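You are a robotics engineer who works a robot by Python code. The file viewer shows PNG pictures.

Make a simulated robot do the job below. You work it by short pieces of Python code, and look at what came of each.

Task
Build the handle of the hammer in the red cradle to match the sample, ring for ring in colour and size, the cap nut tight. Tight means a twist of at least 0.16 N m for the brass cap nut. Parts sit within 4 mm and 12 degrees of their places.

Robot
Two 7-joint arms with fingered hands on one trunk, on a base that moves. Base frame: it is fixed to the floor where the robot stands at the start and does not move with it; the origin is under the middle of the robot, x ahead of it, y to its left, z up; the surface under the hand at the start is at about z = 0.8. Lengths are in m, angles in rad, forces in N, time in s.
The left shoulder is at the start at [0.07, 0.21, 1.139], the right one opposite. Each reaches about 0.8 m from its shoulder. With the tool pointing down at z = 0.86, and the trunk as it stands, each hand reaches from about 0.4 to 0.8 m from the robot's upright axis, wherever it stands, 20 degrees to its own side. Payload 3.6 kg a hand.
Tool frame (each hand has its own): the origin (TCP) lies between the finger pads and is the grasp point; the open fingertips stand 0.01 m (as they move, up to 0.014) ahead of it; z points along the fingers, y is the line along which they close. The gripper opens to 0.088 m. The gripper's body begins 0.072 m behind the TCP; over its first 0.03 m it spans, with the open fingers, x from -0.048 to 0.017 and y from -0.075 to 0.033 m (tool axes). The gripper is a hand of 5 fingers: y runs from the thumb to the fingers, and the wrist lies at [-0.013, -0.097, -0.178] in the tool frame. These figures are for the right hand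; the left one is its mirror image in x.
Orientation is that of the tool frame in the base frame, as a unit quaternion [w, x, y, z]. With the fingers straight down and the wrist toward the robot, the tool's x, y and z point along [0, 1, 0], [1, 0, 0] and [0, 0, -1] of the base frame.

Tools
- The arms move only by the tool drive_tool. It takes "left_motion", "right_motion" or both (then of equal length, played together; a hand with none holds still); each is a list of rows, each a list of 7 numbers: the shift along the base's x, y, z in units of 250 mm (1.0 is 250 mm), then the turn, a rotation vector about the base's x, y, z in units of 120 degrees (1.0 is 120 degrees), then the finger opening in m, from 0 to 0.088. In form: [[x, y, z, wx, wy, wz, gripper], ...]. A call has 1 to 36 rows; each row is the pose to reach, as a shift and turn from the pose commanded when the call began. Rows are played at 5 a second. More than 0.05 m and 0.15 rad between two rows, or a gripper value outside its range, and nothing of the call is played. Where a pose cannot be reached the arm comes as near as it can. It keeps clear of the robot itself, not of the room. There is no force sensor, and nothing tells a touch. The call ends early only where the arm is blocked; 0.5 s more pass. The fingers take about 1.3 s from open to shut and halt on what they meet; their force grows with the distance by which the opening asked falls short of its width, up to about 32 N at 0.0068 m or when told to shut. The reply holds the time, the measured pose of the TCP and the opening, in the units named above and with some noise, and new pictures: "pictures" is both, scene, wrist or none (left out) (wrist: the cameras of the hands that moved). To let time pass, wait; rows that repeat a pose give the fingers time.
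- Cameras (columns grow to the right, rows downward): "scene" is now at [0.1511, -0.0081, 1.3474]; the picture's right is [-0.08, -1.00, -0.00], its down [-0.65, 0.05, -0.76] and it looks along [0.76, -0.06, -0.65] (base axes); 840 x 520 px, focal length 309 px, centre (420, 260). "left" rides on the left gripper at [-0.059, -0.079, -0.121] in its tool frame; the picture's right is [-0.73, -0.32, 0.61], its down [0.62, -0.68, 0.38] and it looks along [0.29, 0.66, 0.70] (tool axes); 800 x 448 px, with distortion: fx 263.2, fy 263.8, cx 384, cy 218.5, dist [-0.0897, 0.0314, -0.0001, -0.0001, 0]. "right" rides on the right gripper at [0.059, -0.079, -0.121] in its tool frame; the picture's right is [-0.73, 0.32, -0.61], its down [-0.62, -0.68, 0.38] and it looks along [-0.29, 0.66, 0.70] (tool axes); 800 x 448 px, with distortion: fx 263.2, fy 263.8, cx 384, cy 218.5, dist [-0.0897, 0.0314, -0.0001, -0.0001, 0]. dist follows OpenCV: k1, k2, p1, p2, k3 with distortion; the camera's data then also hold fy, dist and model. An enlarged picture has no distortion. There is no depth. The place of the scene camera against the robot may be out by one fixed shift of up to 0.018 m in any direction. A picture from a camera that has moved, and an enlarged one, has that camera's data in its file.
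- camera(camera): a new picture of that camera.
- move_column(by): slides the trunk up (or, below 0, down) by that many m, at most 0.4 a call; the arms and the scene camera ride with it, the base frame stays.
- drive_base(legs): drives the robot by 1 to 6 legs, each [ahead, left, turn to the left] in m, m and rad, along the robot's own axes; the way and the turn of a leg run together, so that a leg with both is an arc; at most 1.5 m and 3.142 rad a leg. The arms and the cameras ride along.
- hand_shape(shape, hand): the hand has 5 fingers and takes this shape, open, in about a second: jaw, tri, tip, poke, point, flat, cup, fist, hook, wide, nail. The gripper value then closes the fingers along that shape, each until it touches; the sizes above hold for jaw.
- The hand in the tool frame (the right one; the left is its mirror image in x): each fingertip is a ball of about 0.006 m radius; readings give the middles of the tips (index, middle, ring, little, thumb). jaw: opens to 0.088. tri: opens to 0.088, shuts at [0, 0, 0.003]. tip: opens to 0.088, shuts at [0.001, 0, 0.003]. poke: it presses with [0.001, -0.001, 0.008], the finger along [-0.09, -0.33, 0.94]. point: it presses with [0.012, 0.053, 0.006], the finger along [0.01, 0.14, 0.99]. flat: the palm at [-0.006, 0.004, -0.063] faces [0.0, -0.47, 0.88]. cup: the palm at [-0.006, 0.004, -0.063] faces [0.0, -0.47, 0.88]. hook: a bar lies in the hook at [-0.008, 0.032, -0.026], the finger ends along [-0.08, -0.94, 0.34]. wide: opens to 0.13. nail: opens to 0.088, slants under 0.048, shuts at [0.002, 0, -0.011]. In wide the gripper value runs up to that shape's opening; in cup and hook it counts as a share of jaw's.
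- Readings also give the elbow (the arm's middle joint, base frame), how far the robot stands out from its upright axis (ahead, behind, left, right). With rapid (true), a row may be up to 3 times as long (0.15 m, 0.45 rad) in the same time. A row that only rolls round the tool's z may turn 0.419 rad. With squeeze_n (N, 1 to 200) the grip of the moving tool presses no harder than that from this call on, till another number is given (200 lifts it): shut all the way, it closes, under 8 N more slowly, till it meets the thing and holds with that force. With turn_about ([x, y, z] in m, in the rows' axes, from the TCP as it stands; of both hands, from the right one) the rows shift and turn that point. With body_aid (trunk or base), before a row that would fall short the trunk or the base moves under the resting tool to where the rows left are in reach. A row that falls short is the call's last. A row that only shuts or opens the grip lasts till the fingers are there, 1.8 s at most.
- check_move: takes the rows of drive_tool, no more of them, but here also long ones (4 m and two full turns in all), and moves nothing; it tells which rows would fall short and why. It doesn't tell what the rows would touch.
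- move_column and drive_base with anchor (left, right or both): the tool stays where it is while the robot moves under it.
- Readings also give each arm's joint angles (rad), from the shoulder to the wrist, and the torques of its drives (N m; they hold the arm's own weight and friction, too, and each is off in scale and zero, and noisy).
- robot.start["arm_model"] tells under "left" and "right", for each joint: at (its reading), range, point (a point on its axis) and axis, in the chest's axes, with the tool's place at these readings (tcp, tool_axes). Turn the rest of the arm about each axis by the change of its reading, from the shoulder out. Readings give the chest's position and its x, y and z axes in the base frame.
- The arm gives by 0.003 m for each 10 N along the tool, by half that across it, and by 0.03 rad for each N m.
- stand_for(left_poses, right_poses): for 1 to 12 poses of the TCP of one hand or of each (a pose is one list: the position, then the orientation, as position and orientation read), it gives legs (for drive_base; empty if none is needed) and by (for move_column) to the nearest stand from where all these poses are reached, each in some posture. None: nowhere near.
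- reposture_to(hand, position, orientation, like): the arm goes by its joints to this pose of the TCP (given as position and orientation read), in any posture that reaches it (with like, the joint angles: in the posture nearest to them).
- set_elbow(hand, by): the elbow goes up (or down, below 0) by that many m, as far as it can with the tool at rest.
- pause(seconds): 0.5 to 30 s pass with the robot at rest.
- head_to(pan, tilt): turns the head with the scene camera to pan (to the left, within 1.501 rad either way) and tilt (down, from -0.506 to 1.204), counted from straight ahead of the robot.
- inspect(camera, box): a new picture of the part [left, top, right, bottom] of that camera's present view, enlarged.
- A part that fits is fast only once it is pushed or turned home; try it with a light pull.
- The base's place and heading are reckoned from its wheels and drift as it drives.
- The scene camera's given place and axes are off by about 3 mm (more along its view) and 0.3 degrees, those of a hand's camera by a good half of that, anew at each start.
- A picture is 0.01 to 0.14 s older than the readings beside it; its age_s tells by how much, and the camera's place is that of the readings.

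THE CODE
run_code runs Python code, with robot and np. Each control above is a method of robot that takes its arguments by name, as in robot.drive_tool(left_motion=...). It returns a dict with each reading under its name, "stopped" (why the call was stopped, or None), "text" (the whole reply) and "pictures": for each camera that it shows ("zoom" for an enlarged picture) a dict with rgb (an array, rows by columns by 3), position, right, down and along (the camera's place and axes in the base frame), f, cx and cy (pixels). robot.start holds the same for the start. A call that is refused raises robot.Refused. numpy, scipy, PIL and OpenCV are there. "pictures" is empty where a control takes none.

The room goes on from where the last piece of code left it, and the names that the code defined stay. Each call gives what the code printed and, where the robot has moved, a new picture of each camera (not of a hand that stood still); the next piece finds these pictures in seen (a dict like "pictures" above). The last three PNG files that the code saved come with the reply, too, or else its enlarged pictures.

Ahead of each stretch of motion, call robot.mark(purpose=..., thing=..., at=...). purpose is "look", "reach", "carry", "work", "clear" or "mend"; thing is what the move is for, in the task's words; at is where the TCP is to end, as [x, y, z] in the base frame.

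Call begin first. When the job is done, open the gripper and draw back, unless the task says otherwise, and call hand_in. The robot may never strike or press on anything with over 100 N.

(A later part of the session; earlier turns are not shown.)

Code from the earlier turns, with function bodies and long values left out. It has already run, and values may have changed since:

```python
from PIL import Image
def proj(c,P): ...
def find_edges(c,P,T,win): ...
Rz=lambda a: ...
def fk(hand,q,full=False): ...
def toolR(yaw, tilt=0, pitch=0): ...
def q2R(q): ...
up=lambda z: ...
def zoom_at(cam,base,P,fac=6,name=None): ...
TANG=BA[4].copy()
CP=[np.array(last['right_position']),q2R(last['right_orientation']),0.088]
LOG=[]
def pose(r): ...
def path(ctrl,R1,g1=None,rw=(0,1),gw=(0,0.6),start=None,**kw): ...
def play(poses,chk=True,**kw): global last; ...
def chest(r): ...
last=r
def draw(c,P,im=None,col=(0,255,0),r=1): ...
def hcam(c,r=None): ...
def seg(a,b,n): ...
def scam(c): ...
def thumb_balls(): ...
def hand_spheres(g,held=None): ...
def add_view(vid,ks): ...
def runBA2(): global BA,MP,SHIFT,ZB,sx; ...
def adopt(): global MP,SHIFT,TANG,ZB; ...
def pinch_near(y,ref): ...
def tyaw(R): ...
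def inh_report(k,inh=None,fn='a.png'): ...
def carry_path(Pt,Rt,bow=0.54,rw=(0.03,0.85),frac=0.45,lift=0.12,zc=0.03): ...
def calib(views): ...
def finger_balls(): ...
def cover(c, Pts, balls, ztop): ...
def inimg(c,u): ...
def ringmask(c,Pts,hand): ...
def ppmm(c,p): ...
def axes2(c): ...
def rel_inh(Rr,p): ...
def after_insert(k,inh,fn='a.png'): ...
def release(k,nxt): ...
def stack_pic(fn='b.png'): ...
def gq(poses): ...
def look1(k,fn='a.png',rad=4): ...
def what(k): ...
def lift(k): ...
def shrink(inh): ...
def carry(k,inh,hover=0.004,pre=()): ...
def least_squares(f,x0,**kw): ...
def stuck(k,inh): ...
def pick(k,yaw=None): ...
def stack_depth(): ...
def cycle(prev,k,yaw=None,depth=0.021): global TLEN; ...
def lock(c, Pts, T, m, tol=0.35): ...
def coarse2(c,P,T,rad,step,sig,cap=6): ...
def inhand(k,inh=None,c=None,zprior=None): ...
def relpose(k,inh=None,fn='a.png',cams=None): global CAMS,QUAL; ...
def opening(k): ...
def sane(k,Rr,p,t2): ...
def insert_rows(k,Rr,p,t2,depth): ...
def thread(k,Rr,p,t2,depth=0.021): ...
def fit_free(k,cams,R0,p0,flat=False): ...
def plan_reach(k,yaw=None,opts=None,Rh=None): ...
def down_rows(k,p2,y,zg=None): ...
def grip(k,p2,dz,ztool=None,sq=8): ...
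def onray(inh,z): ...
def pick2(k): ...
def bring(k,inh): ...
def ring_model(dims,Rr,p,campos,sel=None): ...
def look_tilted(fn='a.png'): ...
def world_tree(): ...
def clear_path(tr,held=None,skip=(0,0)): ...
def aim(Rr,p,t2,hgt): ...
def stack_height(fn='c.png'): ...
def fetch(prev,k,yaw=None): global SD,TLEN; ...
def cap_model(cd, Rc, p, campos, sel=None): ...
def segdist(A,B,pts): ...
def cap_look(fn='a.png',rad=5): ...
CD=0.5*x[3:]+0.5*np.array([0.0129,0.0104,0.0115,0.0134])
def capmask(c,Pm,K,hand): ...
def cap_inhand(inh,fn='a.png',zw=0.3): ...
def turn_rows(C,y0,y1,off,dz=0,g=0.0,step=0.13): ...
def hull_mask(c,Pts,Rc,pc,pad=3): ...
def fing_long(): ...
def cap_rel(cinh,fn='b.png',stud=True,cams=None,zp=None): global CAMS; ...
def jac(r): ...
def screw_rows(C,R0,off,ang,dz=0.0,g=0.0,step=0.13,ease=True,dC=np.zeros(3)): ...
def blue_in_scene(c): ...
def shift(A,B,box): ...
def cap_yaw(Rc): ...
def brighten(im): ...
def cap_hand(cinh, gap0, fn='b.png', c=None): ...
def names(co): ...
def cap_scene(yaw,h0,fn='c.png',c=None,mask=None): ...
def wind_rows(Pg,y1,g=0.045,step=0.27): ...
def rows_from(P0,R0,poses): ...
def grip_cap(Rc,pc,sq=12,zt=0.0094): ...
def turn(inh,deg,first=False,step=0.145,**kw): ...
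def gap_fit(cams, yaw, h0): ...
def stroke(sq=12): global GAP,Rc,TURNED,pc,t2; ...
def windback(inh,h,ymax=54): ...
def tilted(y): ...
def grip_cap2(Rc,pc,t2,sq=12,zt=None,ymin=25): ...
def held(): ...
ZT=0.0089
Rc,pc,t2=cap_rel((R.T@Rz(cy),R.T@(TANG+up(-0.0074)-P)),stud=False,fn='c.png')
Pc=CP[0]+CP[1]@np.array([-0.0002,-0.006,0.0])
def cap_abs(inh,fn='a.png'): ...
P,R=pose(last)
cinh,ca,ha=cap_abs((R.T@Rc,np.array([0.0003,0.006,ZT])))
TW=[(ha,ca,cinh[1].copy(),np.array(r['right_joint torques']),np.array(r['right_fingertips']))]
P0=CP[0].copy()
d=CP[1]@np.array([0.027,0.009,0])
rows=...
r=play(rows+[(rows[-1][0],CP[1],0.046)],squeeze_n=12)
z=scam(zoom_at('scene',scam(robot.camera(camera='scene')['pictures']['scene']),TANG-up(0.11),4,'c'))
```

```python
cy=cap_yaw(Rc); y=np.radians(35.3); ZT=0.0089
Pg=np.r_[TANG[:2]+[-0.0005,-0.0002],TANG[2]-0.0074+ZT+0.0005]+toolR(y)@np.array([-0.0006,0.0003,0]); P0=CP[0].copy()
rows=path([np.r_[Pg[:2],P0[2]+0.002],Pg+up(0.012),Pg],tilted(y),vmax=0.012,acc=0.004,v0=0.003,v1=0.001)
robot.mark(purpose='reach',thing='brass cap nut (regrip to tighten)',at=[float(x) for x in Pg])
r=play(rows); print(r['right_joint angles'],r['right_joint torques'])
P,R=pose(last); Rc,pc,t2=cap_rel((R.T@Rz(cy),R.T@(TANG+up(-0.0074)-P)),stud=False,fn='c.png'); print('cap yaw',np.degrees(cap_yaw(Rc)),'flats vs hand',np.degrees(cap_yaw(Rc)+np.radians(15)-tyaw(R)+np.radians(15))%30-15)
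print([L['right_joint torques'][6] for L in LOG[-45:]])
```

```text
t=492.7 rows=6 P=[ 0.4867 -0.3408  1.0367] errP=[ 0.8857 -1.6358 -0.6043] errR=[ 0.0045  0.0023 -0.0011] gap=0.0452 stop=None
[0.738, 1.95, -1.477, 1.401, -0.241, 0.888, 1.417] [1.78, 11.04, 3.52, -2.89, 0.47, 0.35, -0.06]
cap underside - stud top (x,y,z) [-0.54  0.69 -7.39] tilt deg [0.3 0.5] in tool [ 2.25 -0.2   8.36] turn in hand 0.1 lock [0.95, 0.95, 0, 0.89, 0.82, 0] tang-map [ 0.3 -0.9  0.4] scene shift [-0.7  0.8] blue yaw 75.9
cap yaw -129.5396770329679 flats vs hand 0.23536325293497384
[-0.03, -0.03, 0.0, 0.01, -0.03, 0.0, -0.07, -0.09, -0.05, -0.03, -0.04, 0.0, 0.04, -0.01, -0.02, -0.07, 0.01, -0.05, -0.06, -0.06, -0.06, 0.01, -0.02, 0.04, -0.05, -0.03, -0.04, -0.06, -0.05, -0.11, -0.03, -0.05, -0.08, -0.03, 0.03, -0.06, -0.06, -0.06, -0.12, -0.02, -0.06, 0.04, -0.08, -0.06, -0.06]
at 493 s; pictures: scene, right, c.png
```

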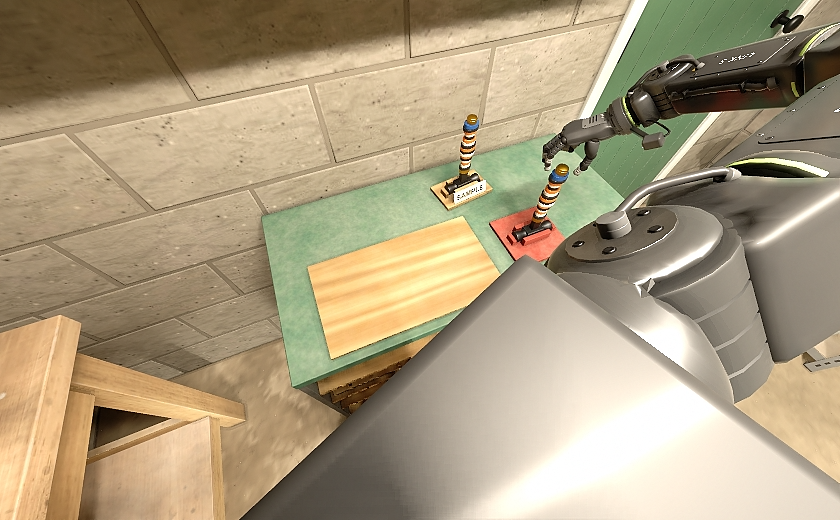

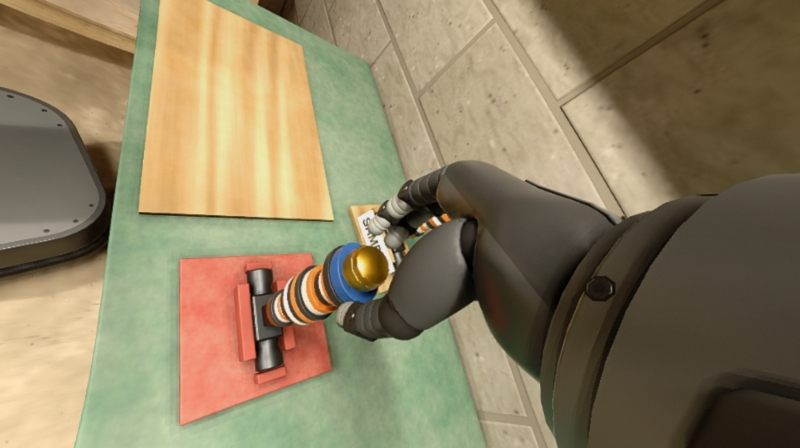

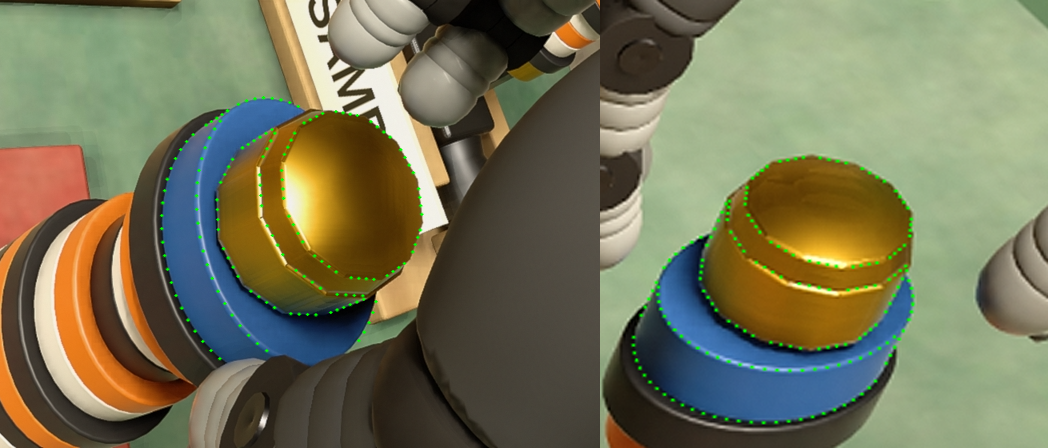

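```python
G=0.014
Pc=CP[0]+CP[1]@np.array([0.0013,0.0002,-0.0002])
robot.mark(purpose='work',thing='brass cap nut (tighten)',at=[float(x) for x in Pc])
r=play([(Pc,CP[1],CP[2]),(Pc,CP[1],G)],squeeze_n=12)
def state(inh,tag=''):
    P,R=pose(last); o,gp=cap_hand(inh,0.0014,fn='a.png'); t=np.array(last['right_fingertips'])*1000
    ca=np.degrees(cap_yaw(R@o[0])); ha=np.degrees(tyaw(R)); tq=np.array(last['right_joint torques'])
    print(f"   >> hand {ha:.1f} cap {ca:.1f} tips idx {t[0]} mid {t[1]} thb {t[4]} gap {last['right_finger_gap']} tq {tq[3:]}")
    TW.append((ha,ca,o[1].copy(),tq,t)); return o,ca
TW=[]; P,R=pose(last); cinh,ca=state((R.T@Rc,np.array([0.0008,-0.0003,ZT]))); c00=cinh[1].copy(); ca0=ca
def twist(deg,off,g):
    Cs=CP[0]+CP[1]@off; Rn=Rz(np.radians(-deg))@CP[1]; return play([(Cs-Rn@off,Rn,g)])
for i in range(4):
    assert abs(cinh[1][0])<0.0025
    Rabs=Rz(np.radians(ca-1.5)); twist(5,np.r_[c00[:2],ZT],G); P,R=pose(last)
    cinh,ca=state((R.T@Rabs,np.r_[cinh[1][:2],ZT]))
    t=TW[-1][4]
    if np.linalg.norm((cinh[1]-c00)[:2])>0.002 or t[4][1]>-14.5 or TW[-1][3][6]>0.2: print('stop'); break
z=scam(zoom_at('scene',scam(robot.camera(camera='scene')['pictures']['scene']),TANG-up(0.005),12,'c')); print(blue_in_scene(z))
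```

```text
t=494.5 rows=2 P=[ 0.4853 -0.3375  1.037 ] errP=[ 0.0795  0.4918 -0.5112] errR=[0.0027 0.0032 0.0006] gap=0.018 stop=None
cap in tool [-0.12  0.17  8.76] gap over blue 1.25 lag behind hand (deg, mod 30) -1.6 lock (0.93, 0.77) cap-TANG [ 0.   1.4 -7.1]
   >> hand 35.3 cap -131.2 tips idx [ 8.2 12.3  2.7] mid [-6.6 14.7  3.4] thb [  0.1 -16.8   1.7] gap 0.018 tq [-3.18  0.59  0.12 -0.03]
t=495.2 rows=1 P=[ 0.485  -0.3372  1.0374] errP=[-0.2063  0.7508 -0.1112] errR=[0.0048 0.0011 0.0038] gap=0.0168 stop=None
cap in tool [-0.38 -0.13  8.83] gap over blue 1.09 lag behind hand (deg, mod 30) 4.4 lock (0.92, 0.84) cap-TANG [-0.4  1.3 -6.7]
   >> hand 30.5 cap -128.3 tips idx [ 8.  11.8  2.6] mid [-7.6 14.8  3.5] thb [ -0.8 -16.9   1.9] gap 0.0168 tq [-2.88  0.76  0.11  0.03]
t=495.9 rows=1 P=[ 0.4856 -0.3376  1.0367] errP=[ 0.4043  0.3087 -0.8112] errR=[0.0056 0.0044 0.0022] gap=0.0168 stop=None
cap in tool [-0.94  0.24  8.83] gap over blue 1.21 lag behind hand (deg, mod 30) 1.0 lock (0.92, 0.72) cap-TANG [ 0.7  0.5 -7.4]
   >> hand 25.4 cap -128.8 tips idx [ 8.  11.8  2.6] mid [-7.8 14.7  2.5] thb [ -1.5 -15.9   2. ] gap 0.0168 tq [-2.61  0.6   0.05  0.05]
t=497.1 rows=1 P=[ 0.4858 -0.3377  1.0367] errP=[ 0.6111  0.1659 -0.8112] errR=[0.006  0.003  0.0056] gap=0.0169 stop=None
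cap in tool [-0.71  0.77  8.84] gap over blue 1.23 lag behind hand (deg, mod 30) -3.4 lock (0.96, 0.86) cap-TANG [ 1.3  0.7 -7.4]
   >> hand 20.6 cap -133.7 tips idx [ 9.5 12.5  3.3] mid [-7.9 14.   2.5] thb [ -1.5 -15.9   2. ] gap 0.0169 tq [-3.18  0.51  0.21  0.06]
t=497.9 rows=1 P=[ 0.486  -0.3373  1.0372] errP=[ 0.8142  0.5227 -0.3112] errR=[0.0052 0.     0.004 ] gap=0.0164 stop=None
cap in tool [-1.36  0.42  8.84] gap over blue 0.99 lag behind hand (deg, mod 30) 5.5 lock (0.96, 0.81) cap-TANG [ 1.3  0.3 -6.9]
   >> hand 15.5 cap -129.7 tips idx [ 7.9 11.5  2.5] mid [-7.2 15.   2.6] thb [ -1.5 -15.9   2. ] gap 0.0164 tq [-3.95  0.58 -0.45  0.1 ]
(array([-1.15,  0.05]), np.float64(0.056))
at 498 s; pictures: scene, right, a.png, c.png
```

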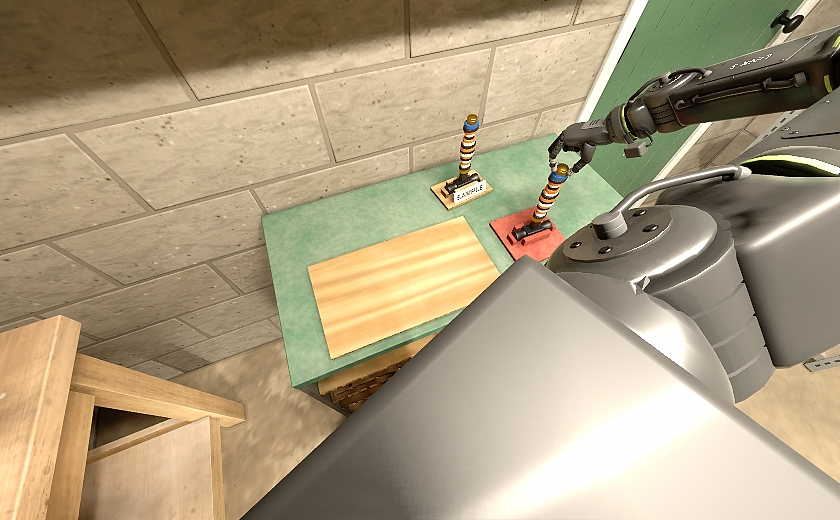

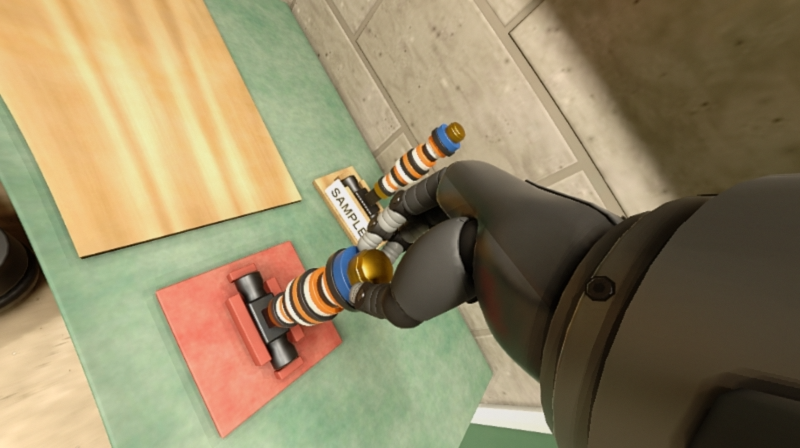

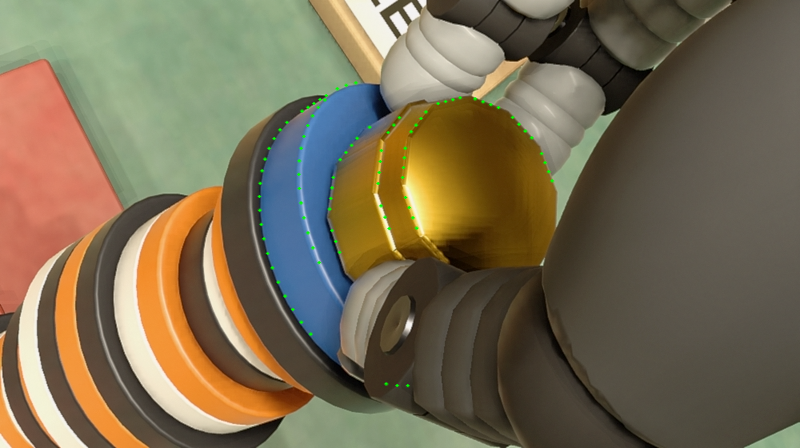

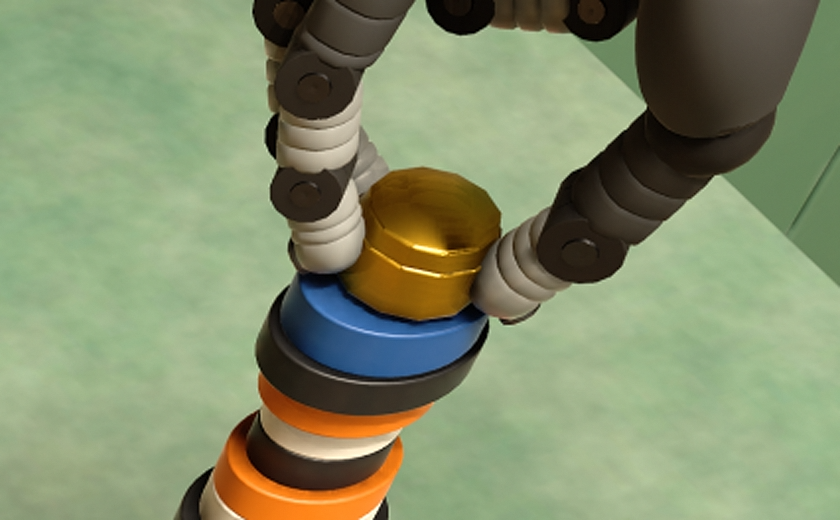

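```python
def feats(r,j):
    cp,cR=chest(r); P,A,pts,axs=fk('right',r['right_joint angles'],True); g=np.array([0,0,1.]); a=axs[j]; f=[1.0]
    tq=lambda p:a@np.cross(p-pts[j],g)
    f+=[tq(P)]+[a@np.cross(A[:,i],g) for i in range(3)]
    if j<=4: f+=[tq(pts[5]),tq(pts[4])] if j<4 else [a@np.cross(axs[5],g)]
    return np.array(f)
free=[]
for i,L in enumerate(LOG):
    if i==0 or 'right_joint torques' not in L: continue
    z_=L['right_position'][2]; g_=L['right_finger_gap']; Rq=q2R(L['right_orientation'])
    nocontact=(0.83<z_<0.9) or z_>1.046 or (z_>1.0 and g_>0.04)
    if nocontact and Rq[2,2]<-0.98: free.append(i)
print(len(LOG),len(free))
MOD={}
def sgn(i,j):
    q=np.array([L['right_joint angles'][j] for L in LOG[:i+1]]); d=np.diff(q); k_=np.nonzero(np.abs(d)>0.004)[0]; return np.sign(d[k_[-1]]) if len(k_) else 0
for j in (3,4,5,6):
    X=np.array([np.r_[feats(LOG[i],j),sgn(i,j)] for i in free]); Y=np.array([LOG[i]['right_joint torques'][j] for i in free])
    w=np.linalg.solve(X.T@X+1e-5*np.eye(X.shape[1]),X.T@Y); MOD[j]=(w,np.std(Y-X@w)); print(j+1,'sigma',round(MOD[j][1],3),'friction',round(w[-1],3),'mass',round(w[1]/9.81,2),'mean',round(Y.mean(),3))
def wrench(i,pf=2.5,pt=0.05):
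    L=LOG[i]; J=jac(L); res=np.array([L['right_joint torques'][j]-np.r_[feats(L,j),sgn(i,j)]@MOD[j][0] for j in (3,4,5,6)]); sg=np.array([MOD[j][1] for j in (3,4,5,6)])
    H=J[:,3:].T/sg[:,None]; Pr=np.diag(1/np.array([pf,pf,3,pt,pt,1.0])**2); Cv=np.linalg.inv(H.T@H+Pr); x=Cv@H.T@(res/sg)
    return x,np.sqrt(np.diag(Cv)),res
for i in range(len(LOG)-7,len(LOG)):
    x,s_,res=wrench(i); print(round(np.degrees(tyaw(q2R(LOG[i]['right_orientation']))),1),'res',np.round(res,2),'force',np.round(x[:3],1),'clockwise twist',round(-x[5],3),'+-',round(s_[5],3))
```

```text
176 77
4 sigma 0.215 friction 0.03 mass 0.36 mean -0.001
5 sigma 0.05 friction 0.001 mass 0.04 mean 0.046
6 sigma 0.055 friction -0.01 mass 0.02 mean 0.453
7 sigma 0.022 friction 0.002 mass -0.0 mean -0.026
34.7 res [ 0.42  0.08 -0.13 -0.03] force [ 1.7  0.5 -1.5] clockwise twist -0.019 +- 0.041
35.2 res [-0.07  0.02  0.04 -0.03] force [-0.1 -0.1  0.7] clockwise twist -0.04 +- 0.041
35.3 res [-0.45  0.14 -0.21  0.  ] force [ 0.8 -0.8  1.1] clockwise twist 0.035 +- 0.041
30.5 res [-0.15  0.34 -0.19  0.06] force [ 1.7 -0.   1.2] clockwise twist 0.082 +- 0.041
25.4 res [ 0.11  0.21 -0.22  0.08] force [ 1.7  0.1 -0.7] clockwise twist 0.118 +- 0.042
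20.6 res [-0.47  0.15 -0.03  0.09] force [-0.5 -0.3  2.2] clockwise twist 0.099 +- 0.042
15.5 res [-1.26  0.26 -0.66  0.13] force [ 1.5 -2.2  1.4] clockwise twist 0.242 +- 0.043
at 498 s; pictures: none, as the robot has not moved
```

```python
def scene_yaw(y0,h0=-0.0074,fn='c.png'):
    c=scam(zoom_at('scene',scam(robot.camera(camera='scene')['pictures']['scene']),TANG+up(0.0),14)); ppm=ppmm(c,TANG)
    occl=lambda Pts:inimg(c,proj(c,Pts))*cover(c,Pts,fing_long(),0)*cover(c,Pts,thumb_balls(),0)
    pc0=TANG+np.array([-0.0003,0.0005,h0]); Pm,T,sel,K=cap_model(CD,Rz(y0),pc0,c['position']); m=occl(Pm)>0
    d=coarse2(c,Pm[m],T[m],4*ppm,1,4*ppm)/ppm/1000; out=[]
    for dy in np.radians([0,7.5,15,22.5]):
        x=np.r_[d,y0-dy,CD]
        for w in (0.8,0.6,0.45,0.35):
            Pm,T,sel,K=cap_model(x[3:],Rz(x[2]),pc0+axes2(c)@x[:2],c['position']); e,n,st=find_edges(c,Pm,T,max(2,w*ppm)); wt=np.sqrt(np.clip(st/20,0,1))*occl(Pm-axes2(c)@x[:2])
            s=least_squares(lambda y:np.r_[((proj(c,cap_model(y[3:],Rz(y[2]),pc0+axes2(c)@y[:2],c['position'],sel)[0])-e)*n).sum(1)*wt/ppm,0.5*(y[3:]-CD)/0.001],x,loss='soft_l1',f_scale=0.06,x_scale=[1e-3]*2+[.05]+[1e-3]*4); x=s.x
        out.append((s.cost/(wt**2).sum(),x,Pm[wt>0]))
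    print([(round(o[0]*1000,2),round(np.degrees(o[1][2])%30,1)) for o in out]); o=min(out,key=lambda o:o[0])
    if fn: Image.fromarray(draw(c,o[2],r=0.7)).save(fn)
    return np.degrees(o[1][2])%30
print('before',np.degrees(cap_yaw(Rc))%30,'now',scene_yaw(cap_yaw(Rc)))
def hold(s=0.5):
    global last
    r=robot.pause(seconds=s); last=r; LOG.append({k_:v for k_,v in r.items() if k_!='pictures'}); return r
r=hold(); x,s_,res=wrench(len(LOG)-1); print(r['time_s'],'res',np.round(res,2),'force',np.round(x[:3],1),'twist',round(-x[5],3),np.array(r['right_fingertips'])[[0,1,4]]*1000,r['right_finger_gap'])
```

```text
[(np.float64(1.09), np.float64(20.0)), (np.float64(1.17), np.float64(19.7)), (np.float64(2.1), np.float64(12.1)), (np.float64(1.16), np.float64(19.8))]
before 20.460322967032113 now 20.00253176810537
498.4 res [-2.12  0.23 -0.68  0.08] force [ 0.  -3.2  4.3] twist 0.185 [[  8.4  13.1   2.6]
 [ -7.2  15.    2.6]
 [ -1.5 -16.4   2.5]] 0.0164
at 498 s; pictures: scene, c.png
```

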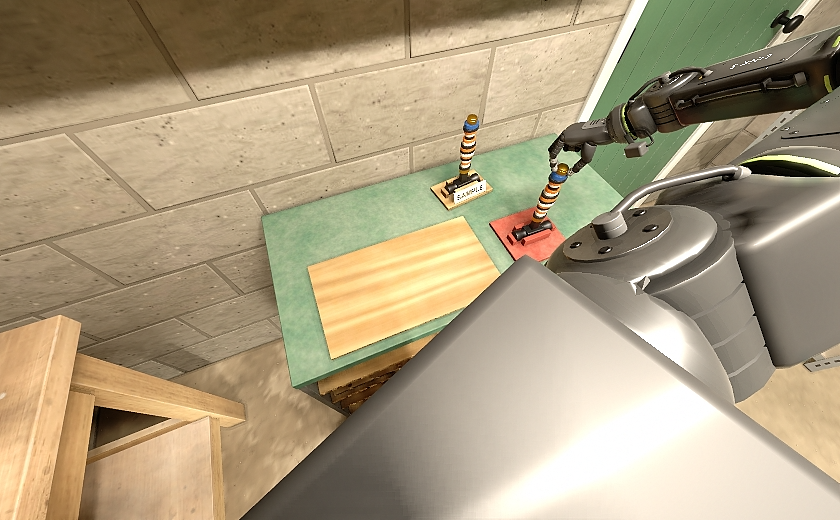

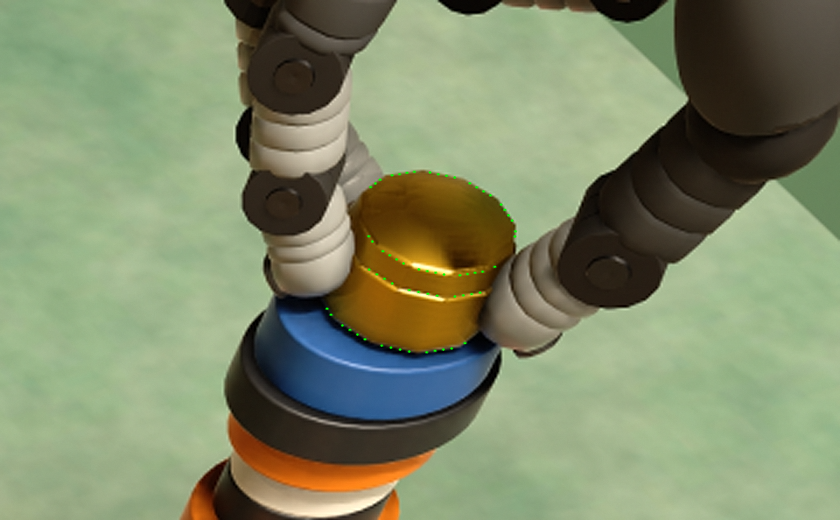

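```python
y=np.radians(31); G=0.0115; cyaw=Rz(np.radians(-130.0))
Pg=np.r_[TANG[:2]+[-0.0005,0.0003],TANG[2]-0.0074+ZT+0.0008]+toolR(y)@np.array([-0.0006,-0.0013,0])
robot.mark(purpose='work',thing='brass cap nut (regrip to tighten)',at=[float(x) for x in Pg])
y0=tyaw(CP[1])
r=play([(CP[0],CP[1],0.036)]+[(Pg,tilted(y0+(y-y0)*a),0.036) for a in (0.3,0.7,1.0)]); print(r['right_joint torques'])
P,R=pose(last); Rc,pc,t2=cap_rel((R.T@cyaw,R.T@(TANG+up(-0.0074)-P)),stud=False,fn='b.png'); print('cap yaw',np.degrees(cap_yaw(Rc)),'reading z',P[2]-TANG[2]+0.0074)
x,s_,res=wrench(len(LOG)-1); print('no load: res',np.round(res,2),'twist',round(-x[5],3))
```

```text
t=501.4 rows=4 P=[ 0.4849 -0.3388  1.0387] errP=[0.4826 0.7317 1.0957] errR=[ 0.0064  0.0001 -0.0013] gap=0.0355 stop=None
[0.62, 10.98, 3.9, -2.82, 0.39, 0.17, 0.0]
cap underside - stud top (x,y,z) [-0.42  0.75 -7.46] tilt deg [-0.1  0.4] in tool [0.12 1.08 8.73] turn in hand 0.5 lock [0.87, 0.89, 0, 0.91, 0.68, 0] tang-map [ 0.7 -0.   2.2] scene shift [-0.9  1.7] blue yaw 74.2
cap yaw -129.5428271691314 reading z 0.01079566429334215
no load: res [-0.02 -0.04 -0.11  0.03] twist 0.063
at 501 s; pictures: scene, right, b.png
```

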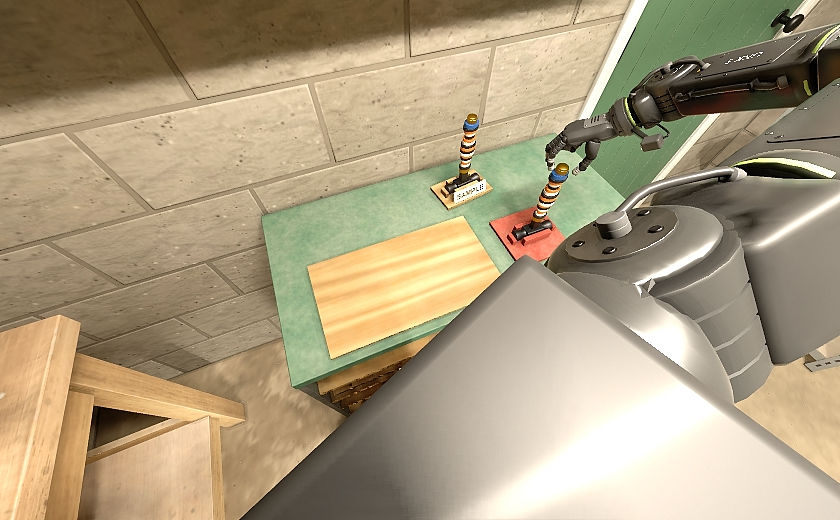

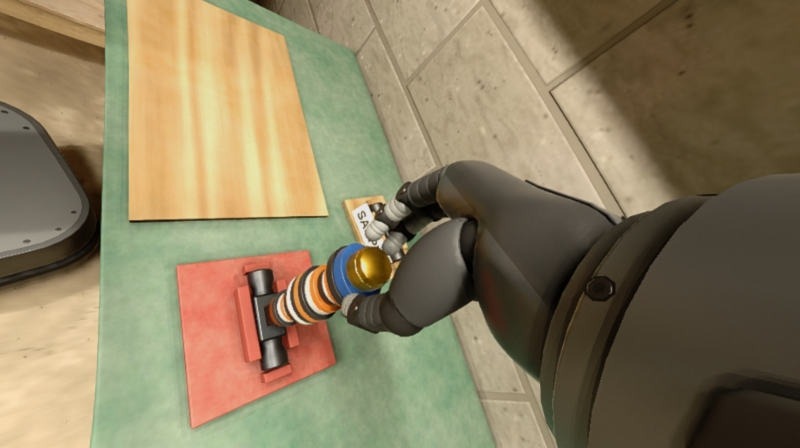

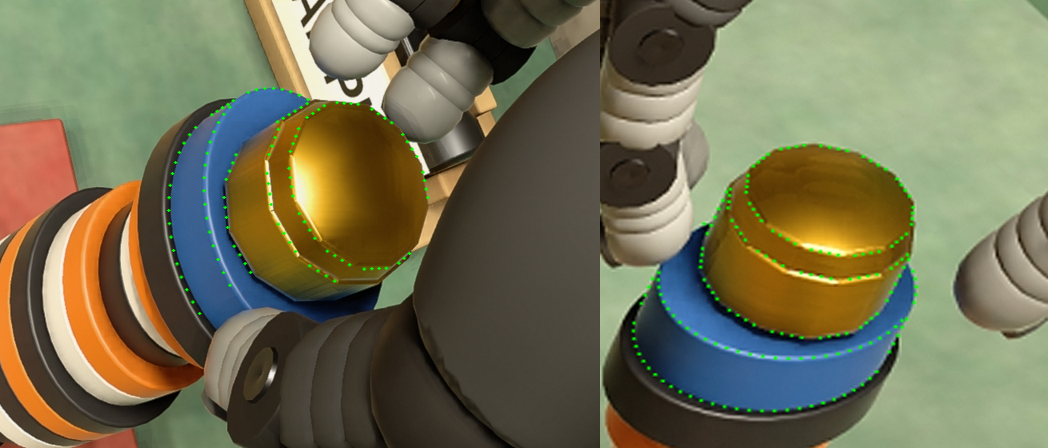

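```python
Pc=CP[0]+CP[1]@np.array([-0.0008,0.0,0.0004])
robot.mark(purpose='work',thing='brass cap nut (tighten)',at=[float(x) for x in Pc])
r=play([(Pc,CP[1],CP[2]),(Pc,CP[1],G)],squeeze_n=22)
def state(inh,fn='a.png'):
    P,R=pose(last); sy=scene_yaw(np.radians(CA[0])); ca=CA[0]+(sy-CA[0]+15)%30-15; CA[0]=ca
    o,gp=cap_hand((R.T@Rz(np.radians(ca)),inh[1]),0.0014,fn=fn); t=np.array(last['right_fingertips'])*1000
    ha=np.degrees(tyaw(R)); x,s_,res=wrench(len(LOG)-1)
    print(f"   >> hand {ha:.1f} cap {ca:.1f} tips idx {t[0]} mid {t[1]} thb {t[4]} gap {last['right_finger_gap']} res {np.round(res,2)} force {np.round(x[:3],1)} TWIST {-x[5]:.3f} (j7 only {res[3]/0.776:.3f})")
    TW.append((ha,ca,o[1].copy(),-x[5],t,res[3]/0.776)); return (o[0],np.r_[o[1][:2],ZT])
CA=[-129.6]; TW=[]; cinh=state((None,np.array([0.0005,0.002,ZT])))
```

```text
t=502.8 rows=2 P=[ 0.4837 -0.3401  1.0366] errP=[-1.1414  0.1103 -0.6046] errR=[ 0.0064  0.0001 -0.0013] gap=0.0186 stop=None
[(np.float64(1.19), np.float64(19.0)), (np.float64(1.26), np.float64(18.7)), (np.float64(0.98), np.float64(15.6)), (np.float64(1.28), np.float64(19.6))]
cap in tool [1.18 1.64 8.77] gap over blue 0.95 lag behind hand (deg, mod 30) 2.3 lock (0.92, 0.83) cap-TANG [-1.   0.6 -7.4]
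   >> hand 30.9 cap -134.4 tips idx [ 8.9 14.9  2.3] mid [-8.4 16.   2.3] thb [  0.3 -14.1   1.4] gap 0.0186 res [0.23 0.07 0.05 0.  ] force [ 0.4  0.5 -0.1] TWIST -0.008 (j7 only 0.005)
at 503 s; pictures: scene, right, c.png, a.png
```

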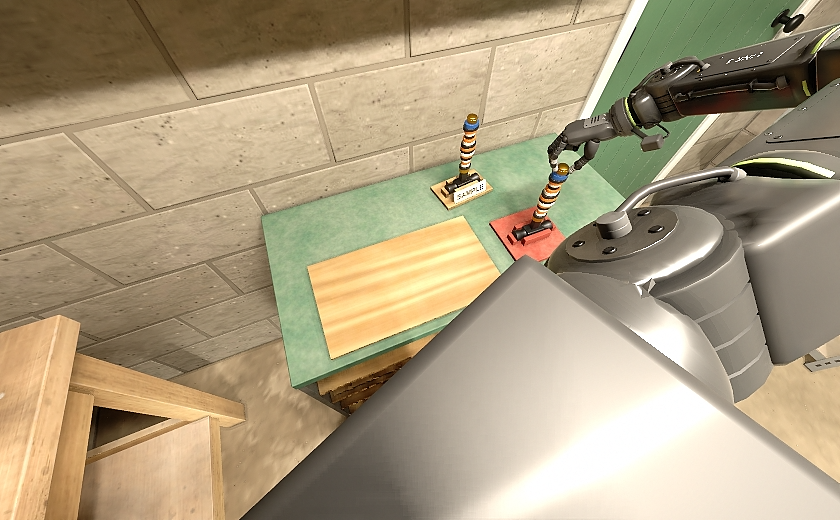

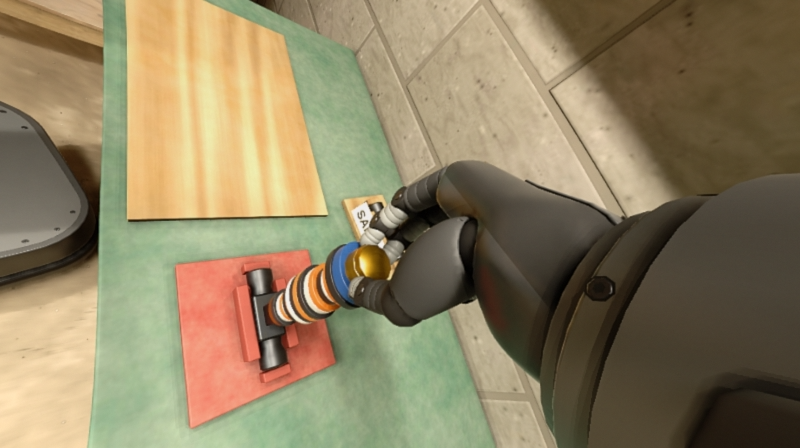

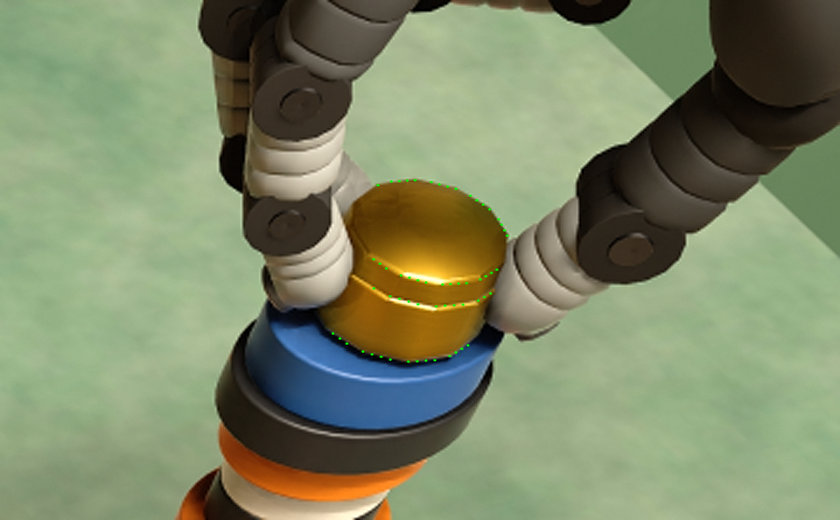

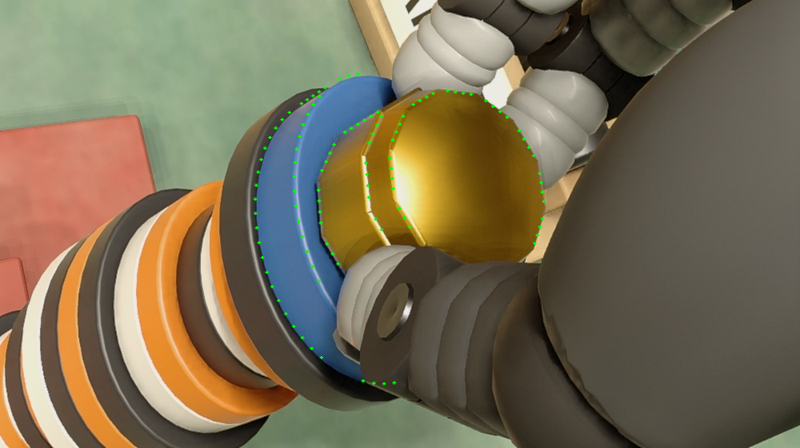

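```python
c00=cinh[1].copy(); CA[0]=-131.0
for i in range(4):
    twist(6,c00,G); cinh=state(cinh)
    if np.linalg.norm((cinh[1]-c00)[:2])>0.0022 or min(TW[-1][3],TW[-1][5])>0.3: print('stop'); break
```

```text
t=503.6 rows=1 P=[ 0.4829 -0.3398  1.0362] errP=[-1.7368  0.2882 -1.0046] errR=[0.0036 0.001  0.0029] gap=0.018 stop=None
[(np.float64(1.22), np.float64(19.3)), (np.float64(1.4), np.float64(19.0)), (np.float64(2.57), np.float64(7.8)), (np.float64(1.37), np.float64(19.5))]
cap in tool [0.3  1.79 8.84] gap over blue 1.01 lag behind hand (deg, mod 30) -1.3 lock (0.94, 0.82) cap-TANG [-1.1  0.  -7.9]
   >> hand 25.2 cap -130.7 tips idx [ 8.9 14.9  2.3] mid [-7.4 16.4  3. ] thb [ -1.  -13.6   2.2] gap 0.018 res [-0.68 -0.04 -0.46 -0.  ] force [ 0.8 -1.7 -0.9] TWIST 0.085 (j7 only -0.001)
t=504.4 rows=1 P=[ 0.4856 -0.3402  1.0377] errP=[ 1.154  -0.2546  0.4954] errR=[ 0.0001 -0.0023  0.0066] gap=0.0177 stop=None
[(np.float64(1.56), np.float64(19.8)), (np.float64(1.41), np.float64(19.8)), (np.float64(3.19), np.float64(7.9)), (np.float64(1.53), np.float64(19.7))]
cap in tool [-0.38  1.7   8.81] gap over blue 1.01 lag behind hand (deg, mod 30) -0.6 lock (0.94, 0.8) cap-TANG [ 1.9 -1.2 -6.3]
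   >> hand 19.4 cap -130.2 tips idx [ 8.2 14.3  3. ] mid [-7.1 16.   2.8] thb [ -2.7 -13.5   2.2] gap 0.0177 res [-1.06  0.05 -0.52  0.01] force [ 0.8 -2.1  0.5] TWIST 0.097 (j7 only 0.013)
t=505.2 rows=1 P=[ 0.486  -0.34    1.0374] errP=[ 1.7289 -0.2165  0.1954] errR=[ 0.0006 -0.0034  0.0057] gap=0.0172 stop=None
[(np.float64(1.41), np.float64(19.3)), (np.float64(1.5), np.float64(19.5)), (np.float64(2.34), np.float64(11.8)), (np.float64(1.42), np.float64(19.5))]
cap in tool [-0.59  1.92  8.84] gap over blue 1.1 lag behind hand (deg, mod 30) 0.0 lock (0.94, 0.81) cap-TANG [ 2.6 -1.4 -6.7]
   >> hand 13.3 cap -130.7 tips idx [ 8.2 14.3  3. ] mid [-7.1 16.   2.8] thb [ -4.7 -13.9   0.7] gap 0.0172 res [-1.22  0.   -0.7   0.06] force [ 0.9 -2.7 -0.9] TWIST 0.198 (j7 only 0.077)
t=506.5 rows=1 P=[ 0.4829 -0.3389  1.037 ] errP=[-1.2142  0.7042 -0.2046] errR=[ 0.0022 -0.0031  0.0067] gap=0.0178 stop=None
[(np.float64(1.7), np.float64(19.5)), (np.float64(1.91), np.float64(19.2)), (np.float64(2.16), np.float64(13.4)), (np.float64(1.74), np.float64(19.4))]
cap in tool [2.63 1.41 8.51] gap over blue 0.89 lag behind hand (deg, mod 30) -1.2 lock (0.98, 0.94) cap-TANG [-1.4  2.6 -6.8]
   >> hand 7.4 cap -130.5 tips idx [ 6.5 15.4  3.2] mid [-7.3 14.5  3.6] thb [ -1.9 -14.1   0.9] gap 0.0178 res [1.22 0.34 0.23 0.19] force [ 2.2  2.4 -0.9] TWIST 0.148 (j7 only 0.245)
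at 506 s; pictures: scene, right, c.png, a.png
```

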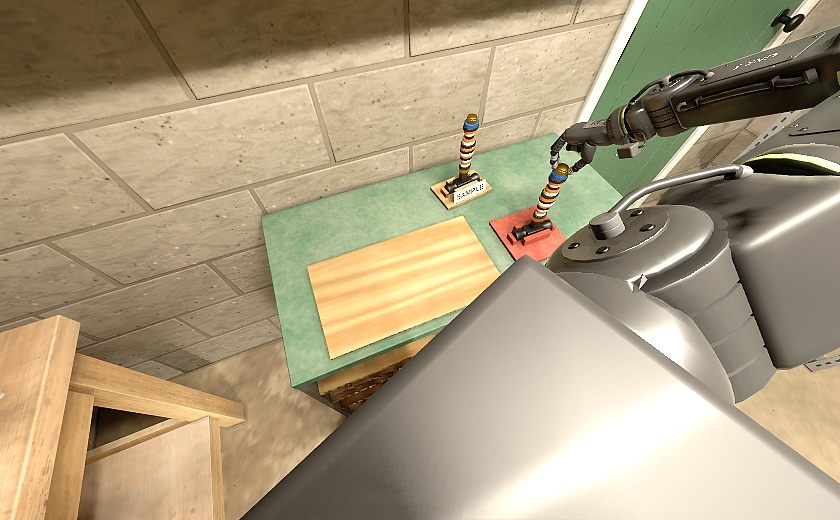

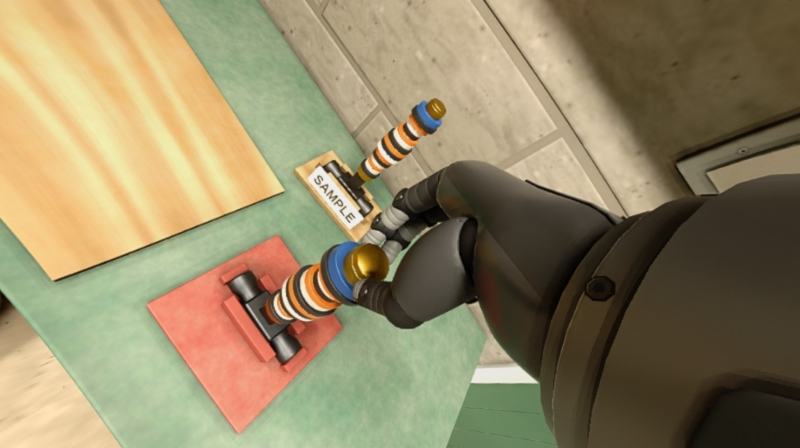

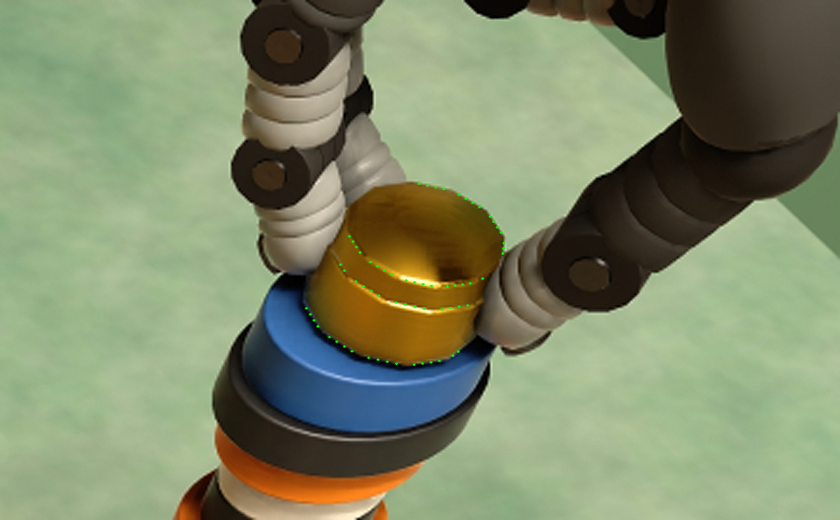

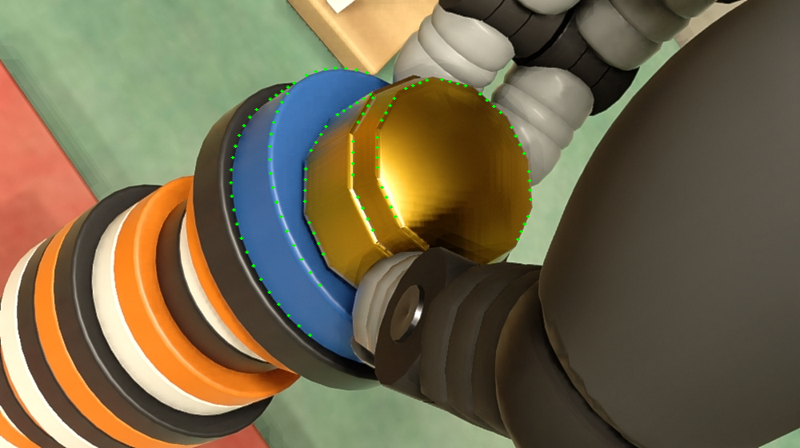

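```python
y=np.radians(36.5); cyaw=Rz(np.radians(-130.3))
Pg=np.r_[TANG[:2]+[-0.0007,0.0],TANG[2]-0.0074+ZT+0.0004]+toolR(y)@np.array([0.0012,-0.0012,0])
robot.mark(purpose='work',thing='brass cap nut (regrip to tighten)',at=[float(x) for x in Pg])
y0=tyaw(CP[1])
r=play([(CP[0],CP[1],0.036)]+[(Pg,tilted(y0+(y-y0)*a),0.036) for a in (0.15,0.4,0.65,0.88,1.0)]); print(r['right_joint torques'])
P,R=pose(last); Rc,pc,t2=cap_rel((R.T@cyaw,R.T@(TANG+up(-0.0074)-P)),stud=False,fn='b.png'); print('cap yaw',np.degrees(cap_yaw(Rc)),'reading z',P[2]-TANG[2]+0.0074)
x,s_,res=wrench(len(LOG)-1); print('no load: res',np.round(res,2),'twist',round(-x[5],3))
cap_hand((R.T@Rc,np.r_[(R.T@(pc-P))[:2],ZT]),0.0014,fn=None);
```

```text
t=509.6 rows=6 P=[ 0.4832 -0.3369  1.0366] errP=[-0.1443  1.497  -0.6043] errR=[ 0.0015  0.0013 -0.0042] gap=0.0358 stop=None
[1.72, 10.67, 3.48, -2.89, 0.52, 0.26, -0.05]
cap underside - stud top (x,y,z) [-0.6   0.78 -7.27] tilt deg [0.3 0.4] in tool [-1.88  0.54  8.23] turn in hand -0.5 lock [0.94, 0.86, 0, 0.94, 0.65, 0] tang-map [-0.2 -0.1  0.4] scene shift [-1.1 -0.2] blue yaw 74.9
cap yaw -130.80430156360836 reading z 0.008695664293342158
no load: res [-0.15  0.07 -0.05 -0.02] twist -0.013
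cap in tool [-2.21  0.95  8.9 ] gap over blue 1.07 lag behind hand (deg, mod 30) -0.7 lock (0.93, 0.87) cap-TANG [-0.2  0.7 -7.6]
at 510 s; pictures: scene, right, b.png
```

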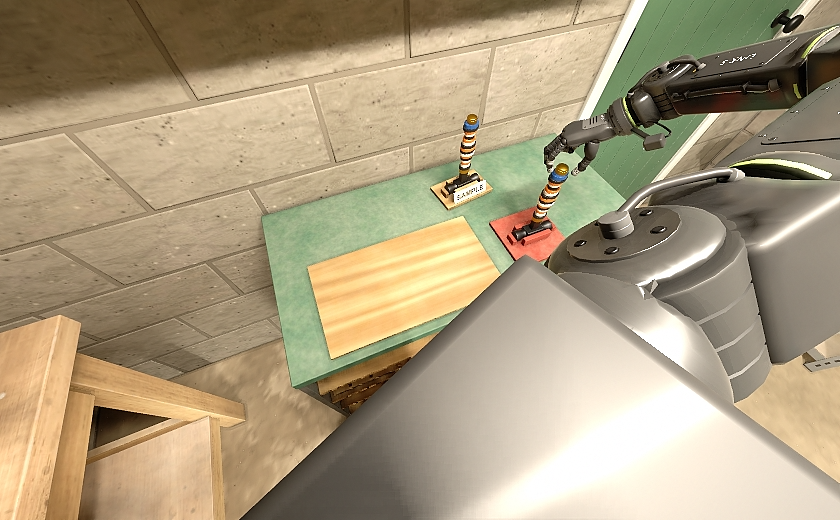

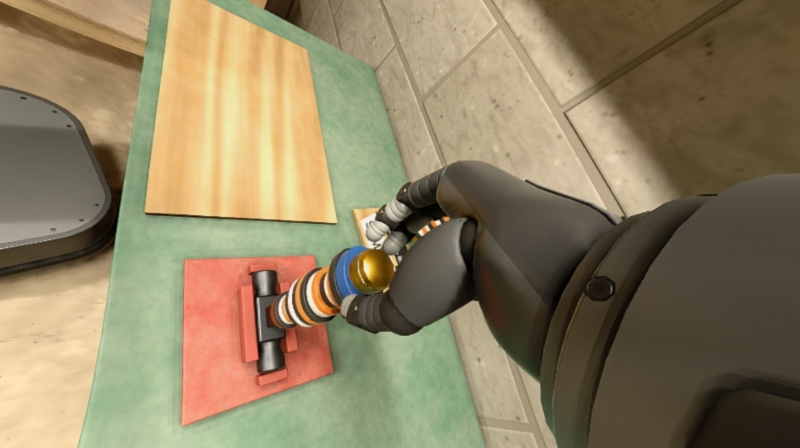

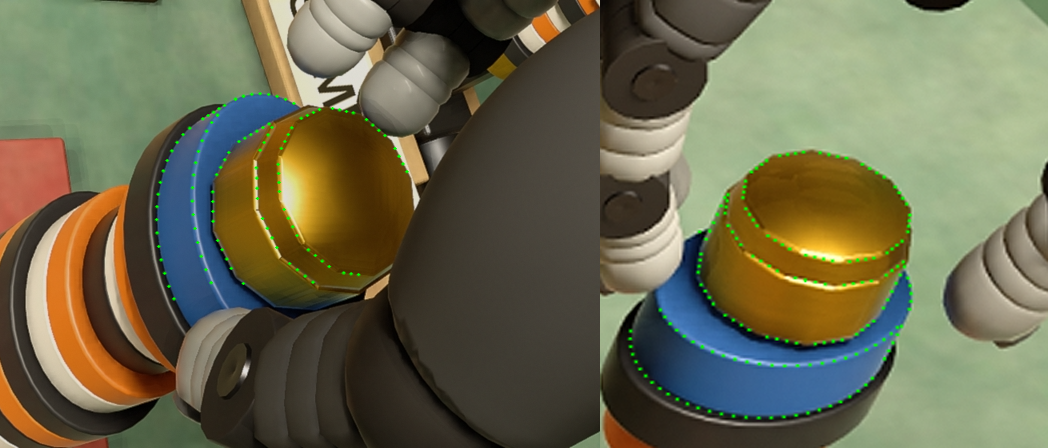

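```python
Pc=CP[0]+CP[1]@np.array([-0.0007,-0.0004,-0.0002])
robot.mark(purpose='work',thing='brass cap nut (tighten)',at=[float(x) for x in Pc])
r=play([(Pc,CP[1],CP[2]),(Pc,CP[1],G)],squeeze_n=22)
CA=[-130.6]; TW=[]; cinh=state((None,np.array([-0.0013,0.0015,ZT]))); c00=cinh[1].copy()
assert -0.0026<c00[0]<0.0003 and abs(c00[1])<0.003
for d_ in (8,7,5,5):
    twist(d_,np.r_[cinh[1][:2],ZT],G); prev=cinh[1].copy(); cinh=state(cinh)
    if np.linalg.norm((cinh[1]-prev)[:2])>0.0018 or cinh[1][0]<-0.004 or TW[-1][3]>0.28: print('stop'); break
```

```text
t=511.7 rows=2 P=[ 0.485  -0.3394  1.0381] errP=[ 1.5663 -0.1983  0.7098] errR=[ 0.0042  0.0022 -0.0042] gap=0.0173 stop=None
[(np.float64(1.15), np.float64(18.9)), (np.float64(1.25), np.float64(18.9)), (np.float64(2.33), np.float64(11.0)), (np.float64(1.12), np.float64(19.4))]
cap in tool [-1.27  2.27  8.79] gap over blue 1.32 lag behind hand (deg, mod 30) -1.4 lock (0.91, 0.91) cap-TANG [ 2.1 -0.2 -5.9]
   >> hand 36.3 cap -130.6 tips idx [ 7.3 13.6  3.7] mid [-8.8 15.8  3.5] thb [  0.2 -15.2   1.1] gap 0.0173 res [-0.87  0.34 -0.09  0.08] force [ 0.  -0.9  4.1] TWIST 0.098 (j7 only 0.108)
t=512.5 rows=1 P=[ 0.4828 -0.3377  1.0371] errP=[-0.5902  1.1026 -0.2902] errR=[ 0.0023 -0.0038  0.0028] gap=0.0169 stop=None
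[(np.float64(1.15), np.float64(19.1)), (np.float64(1.12), np.float64(19.5)), (np.float64(1.71), np.float64(14.4)), (np.float64(1.03), np.float64(18.9))]
cap in tool [-1.75  2.23  8.67] gap over blue 1.18 lag behind hand (deg, mod 30) 1.6 lock (0.93, 0.77) cap-TANG [ 0.2  0.6 -6.8]
   >> hand 28.7 cap -131.1 tips idx [ 8.3 13.9  2.4] mid [-8.7 16.8  2.5] thb [ -2.4 -13.9   1.4] gap 0.0169 res [-0.77  0.33 -0.42  0.07] force [ 1.7 -1.2  1.8] TWIST 0.137 (j7 only 0.091)
t=513.3 rows=1 P=[ 0.4829 -0.3379  1.0372] errP=[-0.5526  0.5319 -0.1902] errR=[-0.001   0.0003  0.0018] gap=0.0168 stop=None
[(np.float64(1.09), np.float64(19.3)), (np.float64(1.4), np.float64(18.8)), (np.float64(2.46), np.float64(5.8)), (np.float64(0.86), np.float64(19.4))]
cap in tool [-1.33  2.51  8.74] gap over blue 1.05 lag behind hand (deg, mod 30) 0.0 lock (0.94, 0.81) cap-TANG [ 0.3  0.5 -6.8]
   >> hand 21.6 cap -130.6 tips idx [ 8.3 13.9  2.4] mid [-8.7 16.   3.1] thb [ -2.2 -13.4   2.4] gap 0.0168 res [-0.96  0.5  -0.3   0.11] force [ 1.4 -0.9  4.6] TWIST 0.133 (j7 only 0.141)
t=514.1 rows=1 P=[ 0.4828 -0.3374  1.0373] errP=[-0.6823  0.7611 -0.0902] errR=[0.0033 0.0012 0.0031] gap=0.0159 stop=None
[(np.float64(0.98), np.float64(19.2)), (np.float64(1.13), np.float64(19.3)), (np.float64(2.06), np.float64(12.9)), (np.float64(1.13), np.float64(19.3))]
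cap in tool [-1.33  2.31  8.79] gap over blue 1.05 lag behind hand (deg, mod 30) 0.0 lock (1.0, 0.76) cap-TANG [-0.   0.8 -6.7]
   >> hand 16.7 cap -130.8 tips idx [ 8.2 12.9  3. ] mid [-8.7 16.   3.1] thb [ -4.  -13.2   2.8] gap 0.0159 res [-1.41  0.43 -0.49  0.13] force [ 1.2 -1.7  4.5] TWIST 0.189 (j7 only 0.167)
t=514.8 rows=1 P=[ 0.4829 -0.336   1.0378] errP=[-0.6395  1.9116  0.4098] errR=[0.0062 0.0001 0.012 ] gap=0.016 stop=None
[(np.float64(1.38), np.float64(17.7)), (np.float64(1.42), np.float64(17.5)), (np.float64(1.2), np.float64(15.1)), (np.float64(1.32), np.float64(17.7))]
cap in tool [-1.95  2.12  8.87] gap over blue 0.84 lag behind hand (deg, mod 30) 2.9 lock (0.96, 0.8) cap-TANG [-0.   1.3 -6.3]
   >> hand 12.2 cap -134.9 tips idx [ 7.3 12.3  2.6] mid [-8.2 17.6  3. ] thb [ -3.1 -14.8   1.9] gap 0.016 res [-1.56  0.51 -0.65  0.2 ] force [ 1.8 -2.   4.4] TWIST 0.283 (j7 only 0.257)
stop
at 515 s; pictures: scene, right, c.png, a.png
```

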